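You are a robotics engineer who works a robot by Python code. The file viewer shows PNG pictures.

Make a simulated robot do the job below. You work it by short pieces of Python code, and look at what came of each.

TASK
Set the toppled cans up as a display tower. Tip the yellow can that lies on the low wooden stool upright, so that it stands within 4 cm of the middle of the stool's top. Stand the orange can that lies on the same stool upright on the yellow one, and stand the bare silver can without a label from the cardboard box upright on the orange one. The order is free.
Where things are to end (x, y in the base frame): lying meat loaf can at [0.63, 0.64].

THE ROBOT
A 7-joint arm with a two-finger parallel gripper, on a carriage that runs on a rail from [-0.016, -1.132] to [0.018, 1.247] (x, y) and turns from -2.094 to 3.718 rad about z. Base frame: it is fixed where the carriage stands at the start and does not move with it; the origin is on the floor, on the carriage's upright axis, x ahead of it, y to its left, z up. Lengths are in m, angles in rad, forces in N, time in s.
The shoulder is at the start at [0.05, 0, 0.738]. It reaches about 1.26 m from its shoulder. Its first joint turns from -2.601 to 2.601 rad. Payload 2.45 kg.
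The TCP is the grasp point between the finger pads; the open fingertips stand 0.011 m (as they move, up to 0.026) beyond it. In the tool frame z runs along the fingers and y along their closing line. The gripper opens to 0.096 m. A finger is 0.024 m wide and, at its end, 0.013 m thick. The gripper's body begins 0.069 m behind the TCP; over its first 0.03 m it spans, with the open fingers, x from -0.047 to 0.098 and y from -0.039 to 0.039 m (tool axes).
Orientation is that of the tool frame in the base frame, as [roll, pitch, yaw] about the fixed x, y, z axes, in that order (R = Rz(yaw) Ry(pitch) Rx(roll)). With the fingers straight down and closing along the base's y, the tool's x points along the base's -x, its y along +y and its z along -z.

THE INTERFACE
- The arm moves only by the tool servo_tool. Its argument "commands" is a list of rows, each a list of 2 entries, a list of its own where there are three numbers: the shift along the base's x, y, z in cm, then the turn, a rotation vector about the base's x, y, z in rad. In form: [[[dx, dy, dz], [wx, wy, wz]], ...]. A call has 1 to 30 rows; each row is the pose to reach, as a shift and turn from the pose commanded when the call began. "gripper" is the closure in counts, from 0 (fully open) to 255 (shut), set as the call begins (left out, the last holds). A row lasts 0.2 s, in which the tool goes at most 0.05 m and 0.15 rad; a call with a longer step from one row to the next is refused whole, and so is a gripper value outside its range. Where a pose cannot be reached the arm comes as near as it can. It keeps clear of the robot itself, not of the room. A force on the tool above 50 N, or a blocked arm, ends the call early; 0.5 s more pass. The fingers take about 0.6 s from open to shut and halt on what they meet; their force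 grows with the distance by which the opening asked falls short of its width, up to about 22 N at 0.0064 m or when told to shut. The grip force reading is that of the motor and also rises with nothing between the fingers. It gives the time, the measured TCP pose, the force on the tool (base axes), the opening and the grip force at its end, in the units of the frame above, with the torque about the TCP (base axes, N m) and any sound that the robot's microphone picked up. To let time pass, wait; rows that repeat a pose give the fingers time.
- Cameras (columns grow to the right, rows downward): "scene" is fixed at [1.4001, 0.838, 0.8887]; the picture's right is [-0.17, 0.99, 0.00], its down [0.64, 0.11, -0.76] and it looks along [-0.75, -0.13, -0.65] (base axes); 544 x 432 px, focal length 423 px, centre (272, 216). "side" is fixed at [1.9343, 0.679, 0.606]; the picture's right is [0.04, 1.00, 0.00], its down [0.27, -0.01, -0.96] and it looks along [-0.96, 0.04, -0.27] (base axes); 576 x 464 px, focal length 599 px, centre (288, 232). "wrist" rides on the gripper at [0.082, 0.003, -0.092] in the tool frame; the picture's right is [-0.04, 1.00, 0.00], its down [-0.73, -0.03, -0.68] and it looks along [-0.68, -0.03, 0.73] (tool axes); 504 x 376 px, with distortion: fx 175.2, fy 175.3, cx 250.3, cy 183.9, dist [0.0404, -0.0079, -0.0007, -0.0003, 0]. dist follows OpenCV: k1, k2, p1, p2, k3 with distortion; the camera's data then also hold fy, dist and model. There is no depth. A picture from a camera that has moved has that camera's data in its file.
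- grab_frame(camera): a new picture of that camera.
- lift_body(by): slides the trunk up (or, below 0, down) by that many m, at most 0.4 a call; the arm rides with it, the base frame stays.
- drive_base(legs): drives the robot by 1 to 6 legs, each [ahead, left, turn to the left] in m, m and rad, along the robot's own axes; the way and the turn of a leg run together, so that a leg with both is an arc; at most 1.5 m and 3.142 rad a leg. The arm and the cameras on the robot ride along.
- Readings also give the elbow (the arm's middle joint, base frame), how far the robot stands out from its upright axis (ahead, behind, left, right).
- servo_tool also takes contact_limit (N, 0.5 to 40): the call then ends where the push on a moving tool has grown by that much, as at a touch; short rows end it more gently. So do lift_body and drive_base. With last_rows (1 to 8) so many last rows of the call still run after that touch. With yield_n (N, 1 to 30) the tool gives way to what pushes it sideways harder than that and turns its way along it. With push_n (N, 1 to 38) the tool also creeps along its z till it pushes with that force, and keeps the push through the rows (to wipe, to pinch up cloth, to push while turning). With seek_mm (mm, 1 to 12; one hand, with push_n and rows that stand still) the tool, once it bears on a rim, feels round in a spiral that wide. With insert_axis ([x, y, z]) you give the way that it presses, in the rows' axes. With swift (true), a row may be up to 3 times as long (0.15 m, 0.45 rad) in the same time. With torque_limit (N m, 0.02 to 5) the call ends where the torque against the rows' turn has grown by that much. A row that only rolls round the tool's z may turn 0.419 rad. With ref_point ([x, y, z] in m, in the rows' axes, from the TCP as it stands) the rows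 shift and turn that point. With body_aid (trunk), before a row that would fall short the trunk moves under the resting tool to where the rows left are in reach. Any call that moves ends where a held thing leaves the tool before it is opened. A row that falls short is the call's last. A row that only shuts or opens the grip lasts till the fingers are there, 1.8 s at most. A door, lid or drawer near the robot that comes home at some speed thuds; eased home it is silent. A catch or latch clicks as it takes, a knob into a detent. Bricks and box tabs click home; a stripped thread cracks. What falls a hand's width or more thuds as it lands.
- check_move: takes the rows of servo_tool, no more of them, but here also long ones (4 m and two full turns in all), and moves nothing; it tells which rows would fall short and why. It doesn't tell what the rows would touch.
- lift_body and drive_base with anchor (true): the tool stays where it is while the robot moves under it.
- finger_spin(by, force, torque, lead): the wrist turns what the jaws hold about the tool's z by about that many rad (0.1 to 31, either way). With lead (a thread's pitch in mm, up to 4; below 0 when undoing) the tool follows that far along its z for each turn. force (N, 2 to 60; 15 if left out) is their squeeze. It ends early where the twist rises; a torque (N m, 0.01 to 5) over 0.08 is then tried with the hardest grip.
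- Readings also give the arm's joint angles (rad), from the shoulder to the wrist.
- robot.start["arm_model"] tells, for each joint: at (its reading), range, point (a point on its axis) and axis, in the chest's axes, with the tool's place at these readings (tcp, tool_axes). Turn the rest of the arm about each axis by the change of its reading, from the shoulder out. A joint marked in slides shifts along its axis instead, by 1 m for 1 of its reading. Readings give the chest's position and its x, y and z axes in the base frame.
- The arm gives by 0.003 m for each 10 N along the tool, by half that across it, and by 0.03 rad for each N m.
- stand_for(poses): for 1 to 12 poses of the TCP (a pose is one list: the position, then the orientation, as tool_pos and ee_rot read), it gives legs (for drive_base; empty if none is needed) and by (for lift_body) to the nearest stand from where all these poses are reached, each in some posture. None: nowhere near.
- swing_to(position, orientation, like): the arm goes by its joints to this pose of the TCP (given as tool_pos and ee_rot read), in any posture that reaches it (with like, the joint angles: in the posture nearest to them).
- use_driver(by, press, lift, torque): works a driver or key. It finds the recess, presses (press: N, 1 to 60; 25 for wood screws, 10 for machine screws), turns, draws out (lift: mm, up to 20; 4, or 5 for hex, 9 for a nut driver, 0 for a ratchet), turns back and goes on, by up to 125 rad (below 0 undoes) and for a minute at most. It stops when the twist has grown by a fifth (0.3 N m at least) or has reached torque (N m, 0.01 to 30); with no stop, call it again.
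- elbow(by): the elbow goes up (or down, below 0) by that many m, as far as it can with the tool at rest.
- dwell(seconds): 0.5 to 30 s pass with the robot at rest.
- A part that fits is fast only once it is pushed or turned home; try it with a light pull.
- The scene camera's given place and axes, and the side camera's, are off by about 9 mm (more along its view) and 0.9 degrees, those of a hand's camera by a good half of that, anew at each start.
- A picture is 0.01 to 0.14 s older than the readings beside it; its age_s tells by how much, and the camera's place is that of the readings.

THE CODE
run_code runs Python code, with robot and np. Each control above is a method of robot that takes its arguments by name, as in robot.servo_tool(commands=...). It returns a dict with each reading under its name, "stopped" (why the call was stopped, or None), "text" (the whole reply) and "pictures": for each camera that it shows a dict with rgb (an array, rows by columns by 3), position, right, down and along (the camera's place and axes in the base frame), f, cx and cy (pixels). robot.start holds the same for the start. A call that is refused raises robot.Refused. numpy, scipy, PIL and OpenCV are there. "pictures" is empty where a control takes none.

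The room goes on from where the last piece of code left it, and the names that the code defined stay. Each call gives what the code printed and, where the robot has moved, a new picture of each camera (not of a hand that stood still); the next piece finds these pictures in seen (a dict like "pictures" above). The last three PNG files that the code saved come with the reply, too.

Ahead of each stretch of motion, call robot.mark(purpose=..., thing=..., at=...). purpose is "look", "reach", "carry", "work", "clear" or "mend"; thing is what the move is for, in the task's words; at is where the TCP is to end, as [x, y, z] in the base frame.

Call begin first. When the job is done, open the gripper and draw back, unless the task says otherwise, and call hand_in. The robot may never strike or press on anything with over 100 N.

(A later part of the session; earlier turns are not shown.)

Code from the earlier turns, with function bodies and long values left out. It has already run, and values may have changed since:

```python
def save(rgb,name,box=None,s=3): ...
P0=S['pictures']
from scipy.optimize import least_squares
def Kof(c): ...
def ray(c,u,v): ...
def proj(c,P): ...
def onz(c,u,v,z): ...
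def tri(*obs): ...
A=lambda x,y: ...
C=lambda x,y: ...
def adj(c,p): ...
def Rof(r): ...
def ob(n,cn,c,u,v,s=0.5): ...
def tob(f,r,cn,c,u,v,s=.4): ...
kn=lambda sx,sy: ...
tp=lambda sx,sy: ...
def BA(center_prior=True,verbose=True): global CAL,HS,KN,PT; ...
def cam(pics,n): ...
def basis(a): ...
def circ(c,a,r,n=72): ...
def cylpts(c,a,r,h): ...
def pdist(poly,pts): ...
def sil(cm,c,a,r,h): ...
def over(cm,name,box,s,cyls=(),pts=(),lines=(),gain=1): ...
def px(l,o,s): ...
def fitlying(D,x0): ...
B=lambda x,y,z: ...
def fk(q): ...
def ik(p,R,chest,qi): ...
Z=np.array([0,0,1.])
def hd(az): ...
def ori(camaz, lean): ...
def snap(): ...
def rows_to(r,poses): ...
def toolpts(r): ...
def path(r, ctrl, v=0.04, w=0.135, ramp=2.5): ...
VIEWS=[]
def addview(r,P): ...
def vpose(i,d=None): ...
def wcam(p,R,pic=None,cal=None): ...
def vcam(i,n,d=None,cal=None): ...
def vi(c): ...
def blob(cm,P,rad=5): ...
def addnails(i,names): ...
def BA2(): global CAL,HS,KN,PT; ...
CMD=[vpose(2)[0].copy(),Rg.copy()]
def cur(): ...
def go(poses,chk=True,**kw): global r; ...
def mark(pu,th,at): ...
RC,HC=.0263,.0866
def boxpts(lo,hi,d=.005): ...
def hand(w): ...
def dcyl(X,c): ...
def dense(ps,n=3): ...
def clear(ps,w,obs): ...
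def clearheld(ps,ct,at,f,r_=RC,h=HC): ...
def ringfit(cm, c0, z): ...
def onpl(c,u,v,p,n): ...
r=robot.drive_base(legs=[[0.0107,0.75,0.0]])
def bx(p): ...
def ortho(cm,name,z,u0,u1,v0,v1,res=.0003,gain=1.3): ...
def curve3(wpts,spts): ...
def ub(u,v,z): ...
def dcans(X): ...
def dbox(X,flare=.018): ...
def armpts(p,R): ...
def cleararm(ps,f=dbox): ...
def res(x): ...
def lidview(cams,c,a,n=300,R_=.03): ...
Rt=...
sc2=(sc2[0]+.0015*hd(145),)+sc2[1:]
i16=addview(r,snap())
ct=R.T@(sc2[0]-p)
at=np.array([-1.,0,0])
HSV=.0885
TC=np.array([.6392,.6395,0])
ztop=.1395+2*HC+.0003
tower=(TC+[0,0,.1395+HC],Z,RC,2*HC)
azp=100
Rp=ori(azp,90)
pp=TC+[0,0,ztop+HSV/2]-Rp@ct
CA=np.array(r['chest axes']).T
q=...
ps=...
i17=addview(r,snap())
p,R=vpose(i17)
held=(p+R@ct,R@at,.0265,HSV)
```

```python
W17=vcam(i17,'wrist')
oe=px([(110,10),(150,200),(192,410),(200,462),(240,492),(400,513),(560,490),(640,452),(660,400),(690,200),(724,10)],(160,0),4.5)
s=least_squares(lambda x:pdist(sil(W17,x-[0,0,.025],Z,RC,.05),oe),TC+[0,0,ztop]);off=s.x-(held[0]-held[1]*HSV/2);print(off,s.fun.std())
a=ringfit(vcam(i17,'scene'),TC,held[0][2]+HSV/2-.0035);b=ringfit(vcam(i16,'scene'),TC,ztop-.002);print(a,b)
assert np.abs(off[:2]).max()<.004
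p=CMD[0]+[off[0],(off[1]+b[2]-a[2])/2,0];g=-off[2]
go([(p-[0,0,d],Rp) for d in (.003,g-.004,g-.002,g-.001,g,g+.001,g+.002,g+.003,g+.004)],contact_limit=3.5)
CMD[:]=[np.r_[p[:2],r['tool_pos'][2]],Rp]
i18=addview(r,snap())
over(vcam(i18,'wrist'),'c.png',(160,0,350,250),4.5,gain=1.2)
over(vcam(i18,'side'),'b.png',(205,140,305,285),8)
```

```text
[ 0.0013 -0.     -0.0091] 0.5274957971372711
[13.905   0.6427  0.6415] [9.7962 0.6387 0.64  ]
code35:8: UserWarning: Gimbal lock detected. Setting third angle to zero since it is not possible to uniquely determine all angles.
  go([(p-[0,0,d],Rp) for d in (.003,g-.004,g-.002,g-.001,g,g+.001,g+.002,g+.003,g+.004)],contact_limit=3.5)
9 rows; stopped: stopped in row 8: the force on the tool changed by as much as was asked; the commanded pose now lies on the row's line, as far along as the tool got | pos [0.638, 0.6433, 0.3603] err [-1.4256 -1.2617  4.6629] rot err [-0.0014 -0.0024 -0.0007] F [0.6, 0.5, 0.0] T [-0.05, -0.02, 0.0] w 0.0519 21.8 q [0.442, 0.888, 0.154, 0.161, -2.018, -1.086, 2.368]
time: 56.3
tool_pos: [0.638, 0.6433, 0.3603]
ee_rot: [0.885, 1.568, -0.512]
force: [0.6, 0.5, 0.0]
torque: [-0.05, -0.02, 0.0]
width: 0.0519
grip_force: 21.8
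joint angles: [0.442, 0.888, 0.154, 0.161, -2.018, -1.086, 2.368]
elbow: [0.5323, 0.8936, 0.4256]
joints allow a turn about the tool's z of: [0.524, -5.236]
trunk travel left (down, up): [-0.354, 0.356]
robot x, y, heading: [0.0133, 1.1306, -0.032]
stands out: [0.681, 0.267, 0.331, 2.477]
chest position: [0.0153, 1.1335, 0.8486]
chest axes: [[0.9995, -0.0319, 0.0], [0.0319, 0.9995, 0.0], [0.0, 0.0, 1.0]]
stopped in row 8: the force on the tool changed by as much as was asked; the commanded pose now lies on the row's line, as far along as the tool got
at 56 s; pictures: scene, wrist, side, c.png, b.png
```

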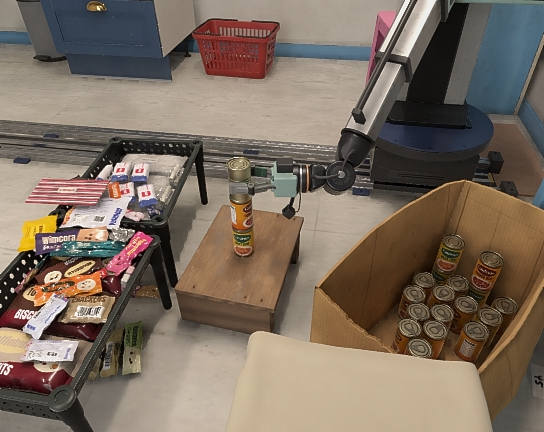

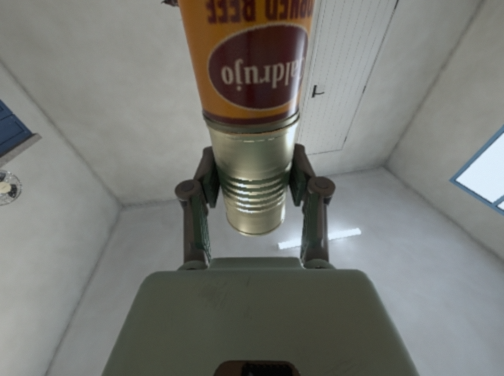

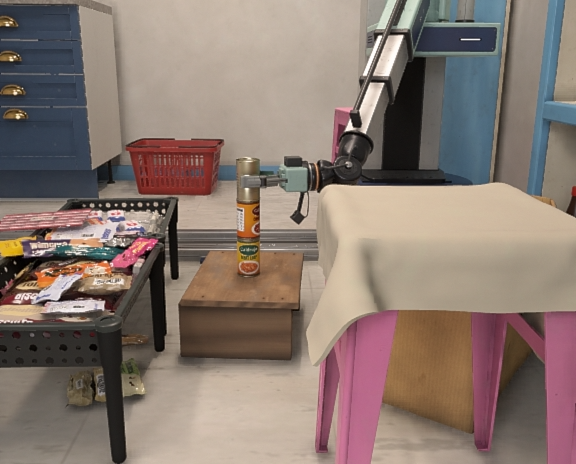

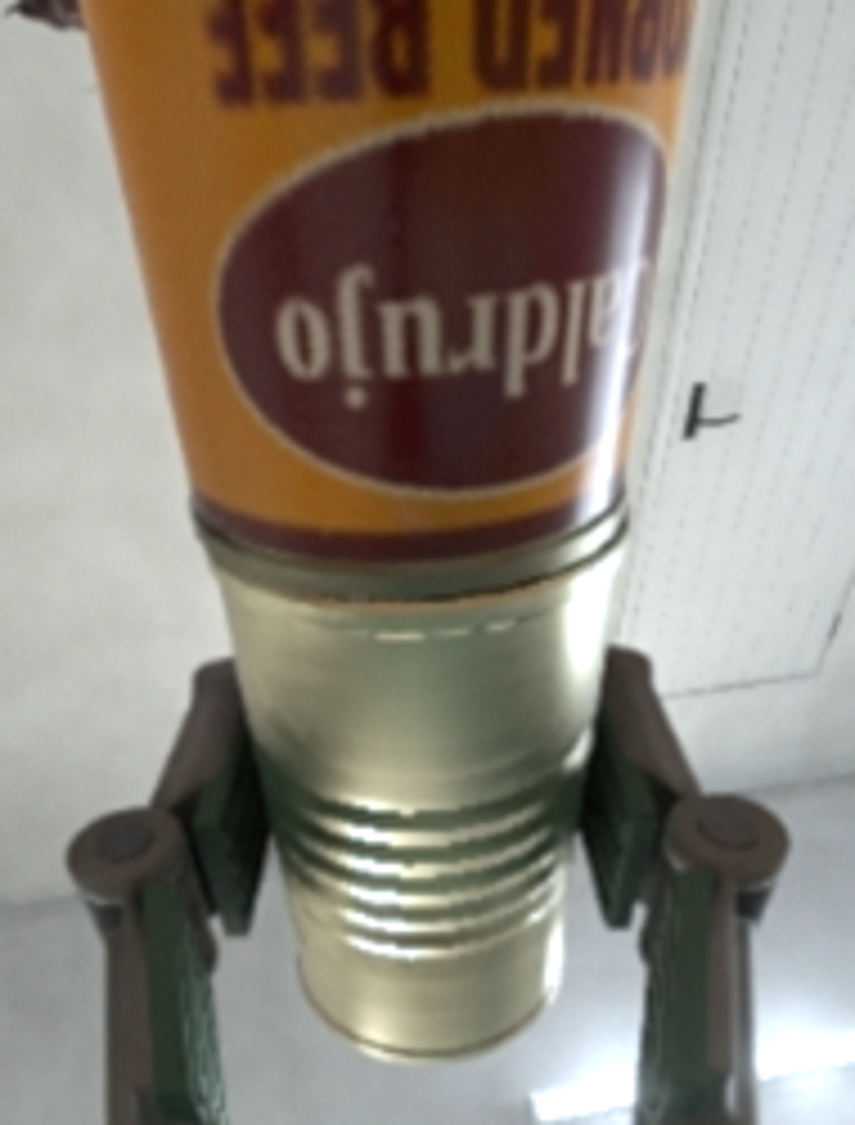

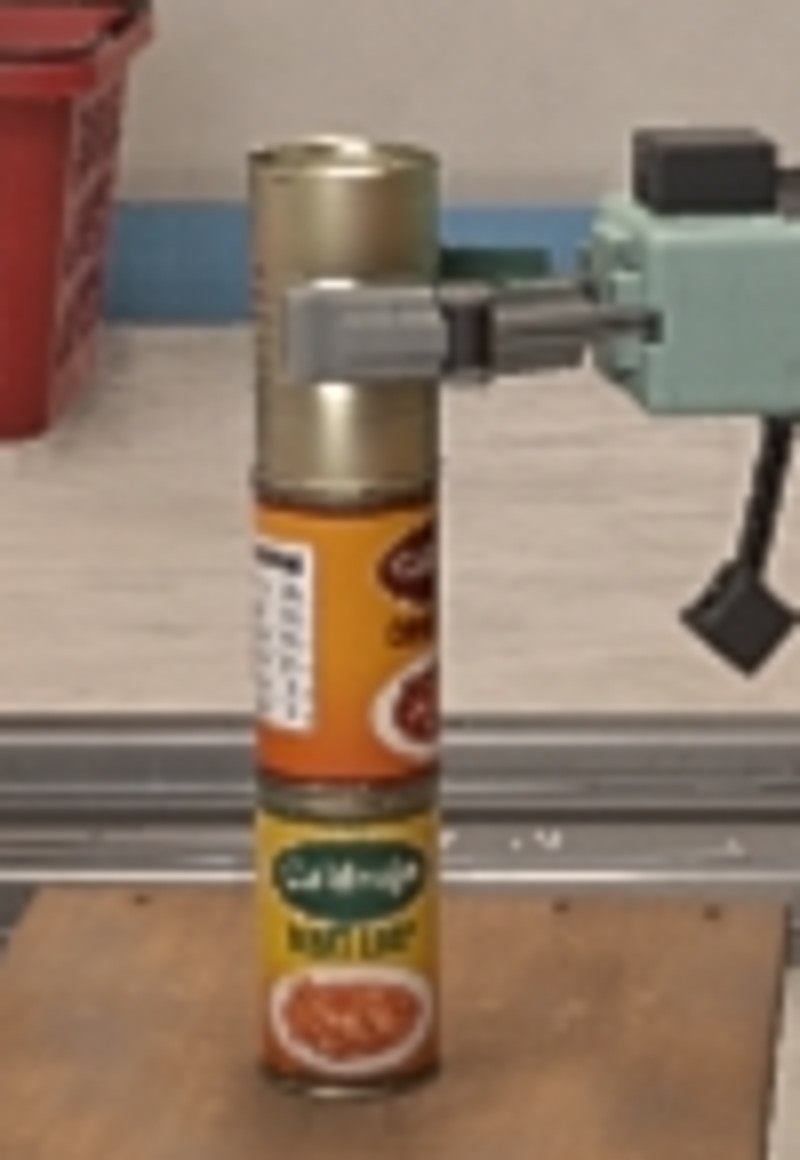

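```python
import warnings;warnings.filterwarnings('ignore')
p=CMD[0];tower=(TC+[0,0,.1395+1.5*HC],Z,RC,3*HC+.004)
ps=path(cur(),[(p-.085*Rp[:,2]+[0,0,.005],Rp),(np.array([.595,.785,.47]),ori(azp,80))],v=.028)
m=min(clear(ps,.096,{'tower':lambda X:dcyl(X,tower),'box':dbox}),cleararm(ps));assert m>.012
mark("clear","bare silver can",ps[-1][0])
go([tuple(CMD)],gripper=0);go(ps)
i19=addview(r,snap());P=VIEWS[i19]['P']
print('silver lid',ringfit(vcam(i19,'scene'),TC,.1395+3*HC-.001))
over(vcam(i19,'scene'),'a.png',(165,140,315,320),6,[tower])
over(vcam(i19,'side'),'b.png',(175,140,325,320),6)
save(np.hstack([P0['scene']['rgb'][170:400,300:544],P['scene']['rgb'][170:400,300:544]]),'c.png',None,3)
```

```text
tower [ 21  21  28  41  56  72  87 104 120 128]
box [ 80  69  56  49  47  49  59  75  92 103]
arm [108  97  85  77  73  78  93 114 128 133]
1 rows; stopped: None | pos [0.638, 0.6433, 0.3602] err [-1.4256 -1.2617 -0.1   ] rot err [-0.0024 -0.0042 -0.0007] F [0.2, -0.3, -0.1] T [-0.01, -0.03, 0.02] w 0.0958 0.0 q [0.442, 0.888, 0.154, 0.161, -2.018, -1.086, 2.37]
10 rows; stopped: None | pos [0.5968, 0.7833, 0.4687] err [ 1.8 -1.7 -1.3] rot err [ 0.0019 -0.0035 -0.0031] F [-0.6, 0.2, -0.6] T [0.01, 0.01, 0.02] w 0.0958 0.0 q [0.241, 0.983, 0.075, 0.08, -1.672, -1.103, 2.147]
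silver lid [14.8311  0.638   0.6407]
at 60 s; pictures: scene, wrist, side, a.png, b.png, c.png
```

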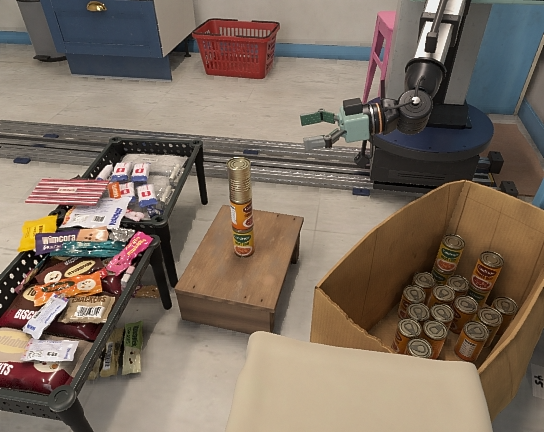

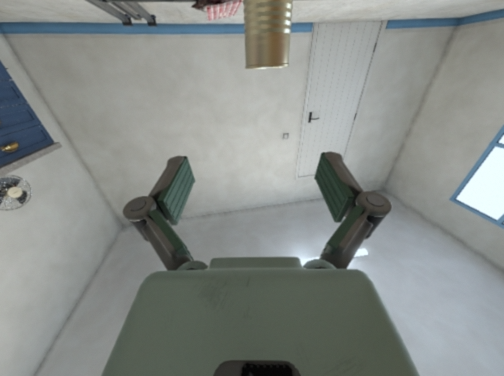

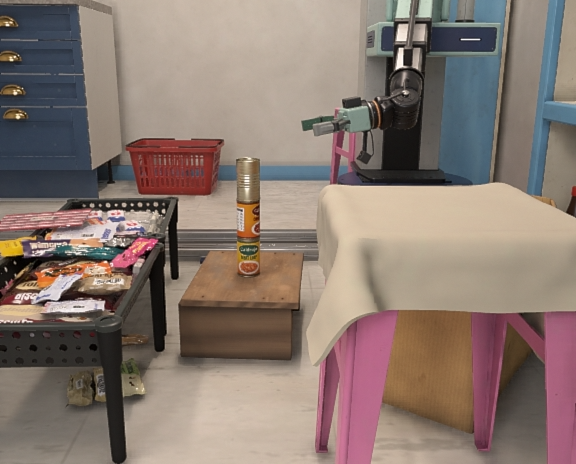

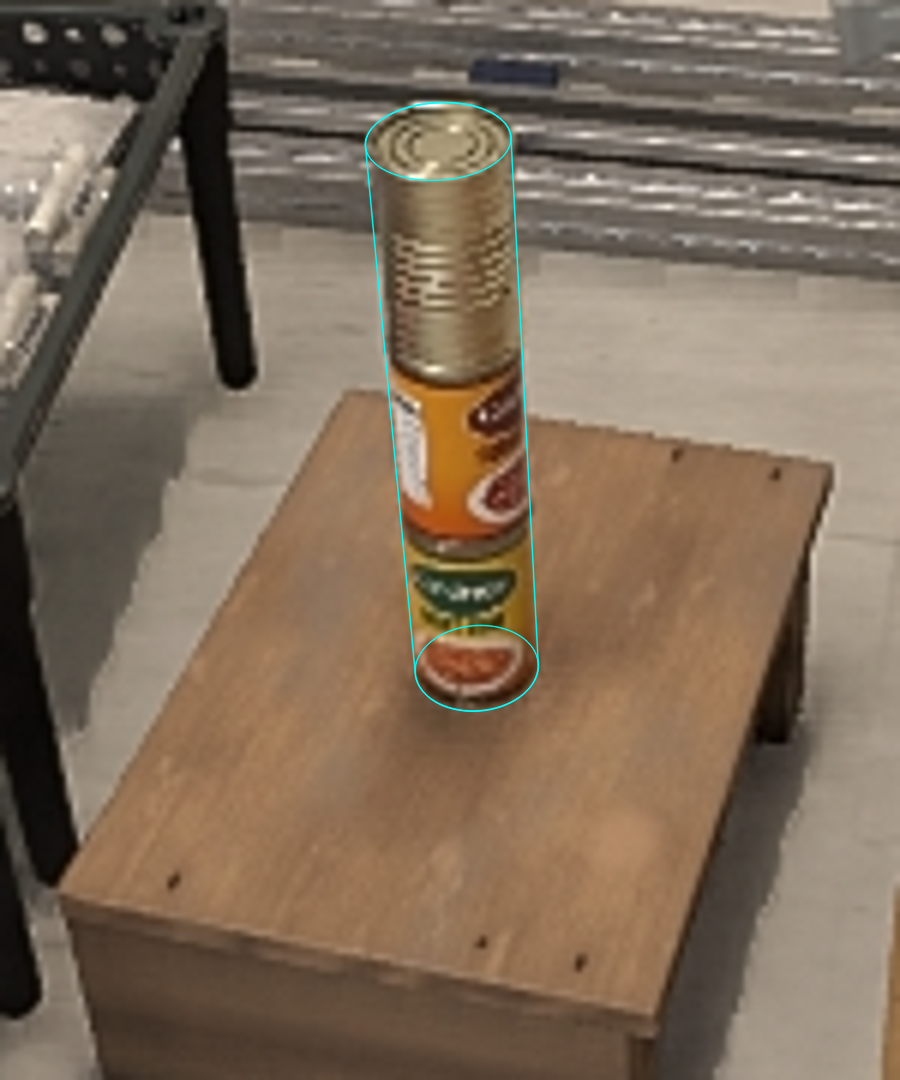

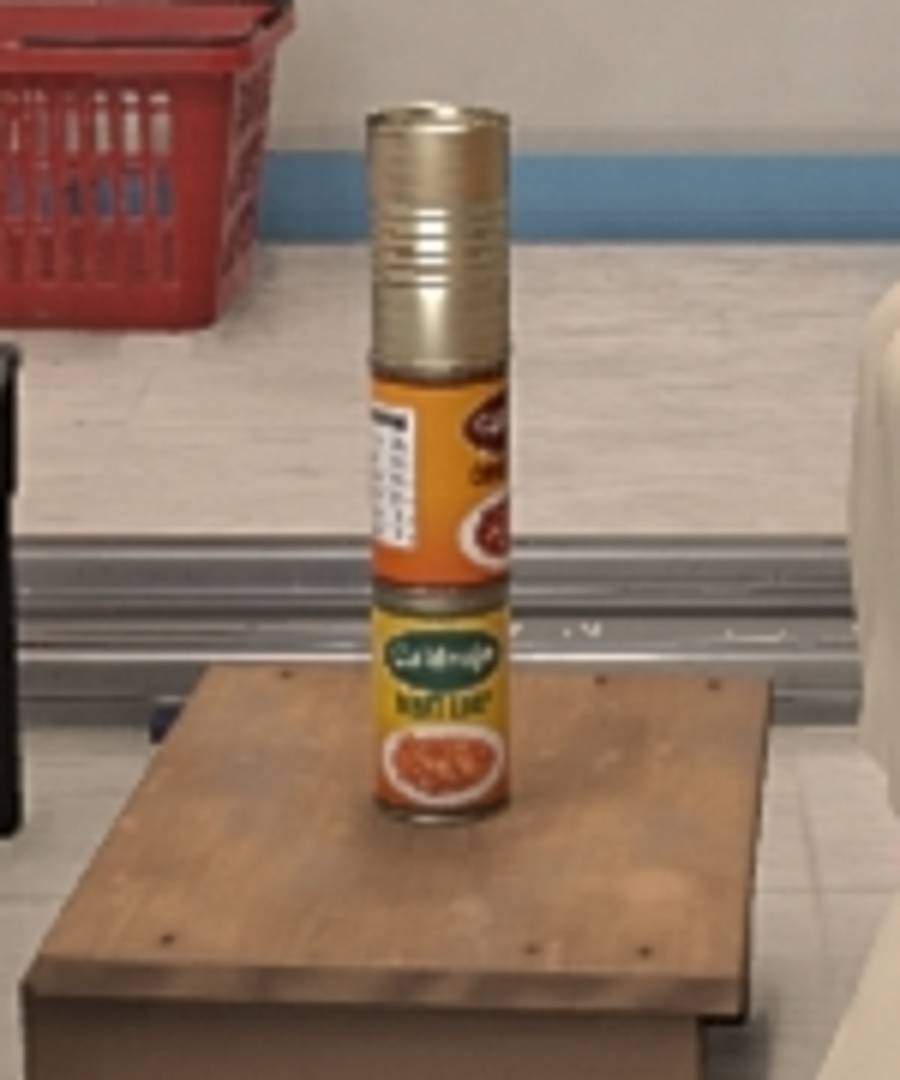

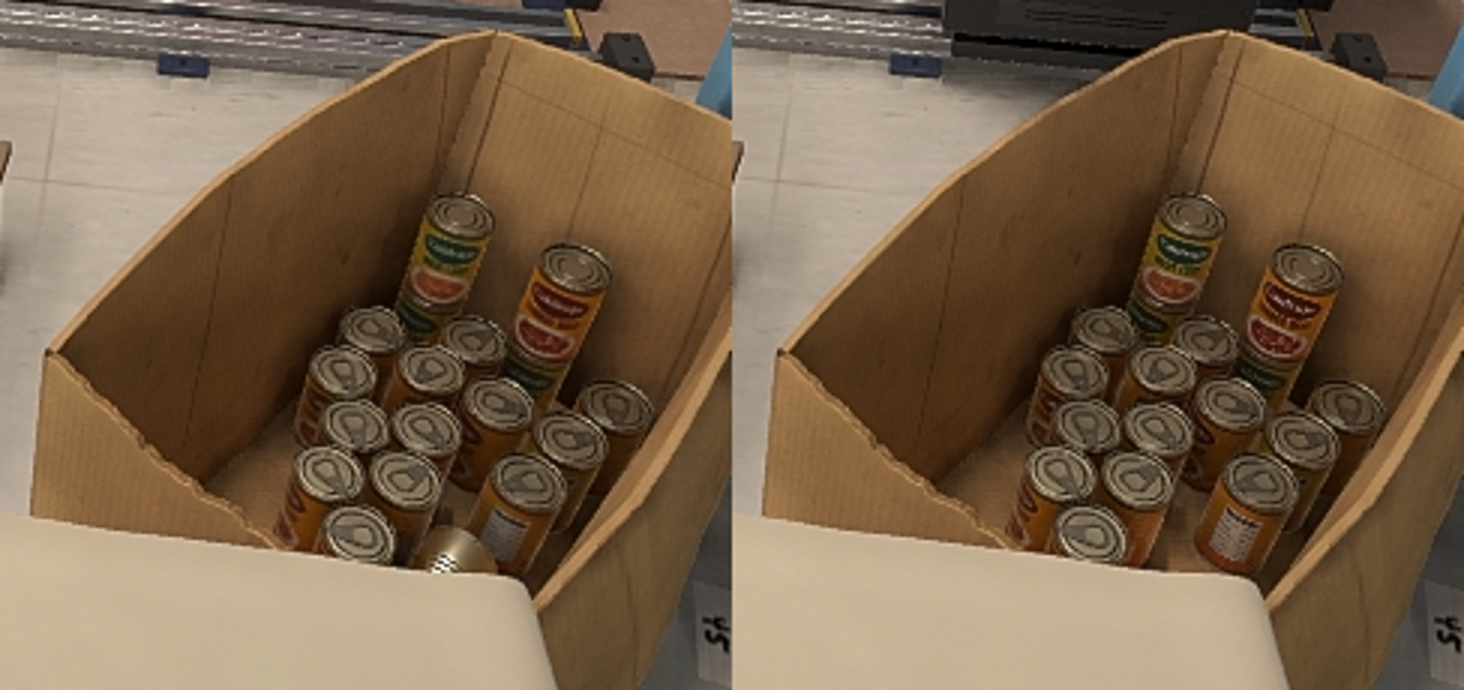

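Request:
hand_in()

```text
Handed in.
```

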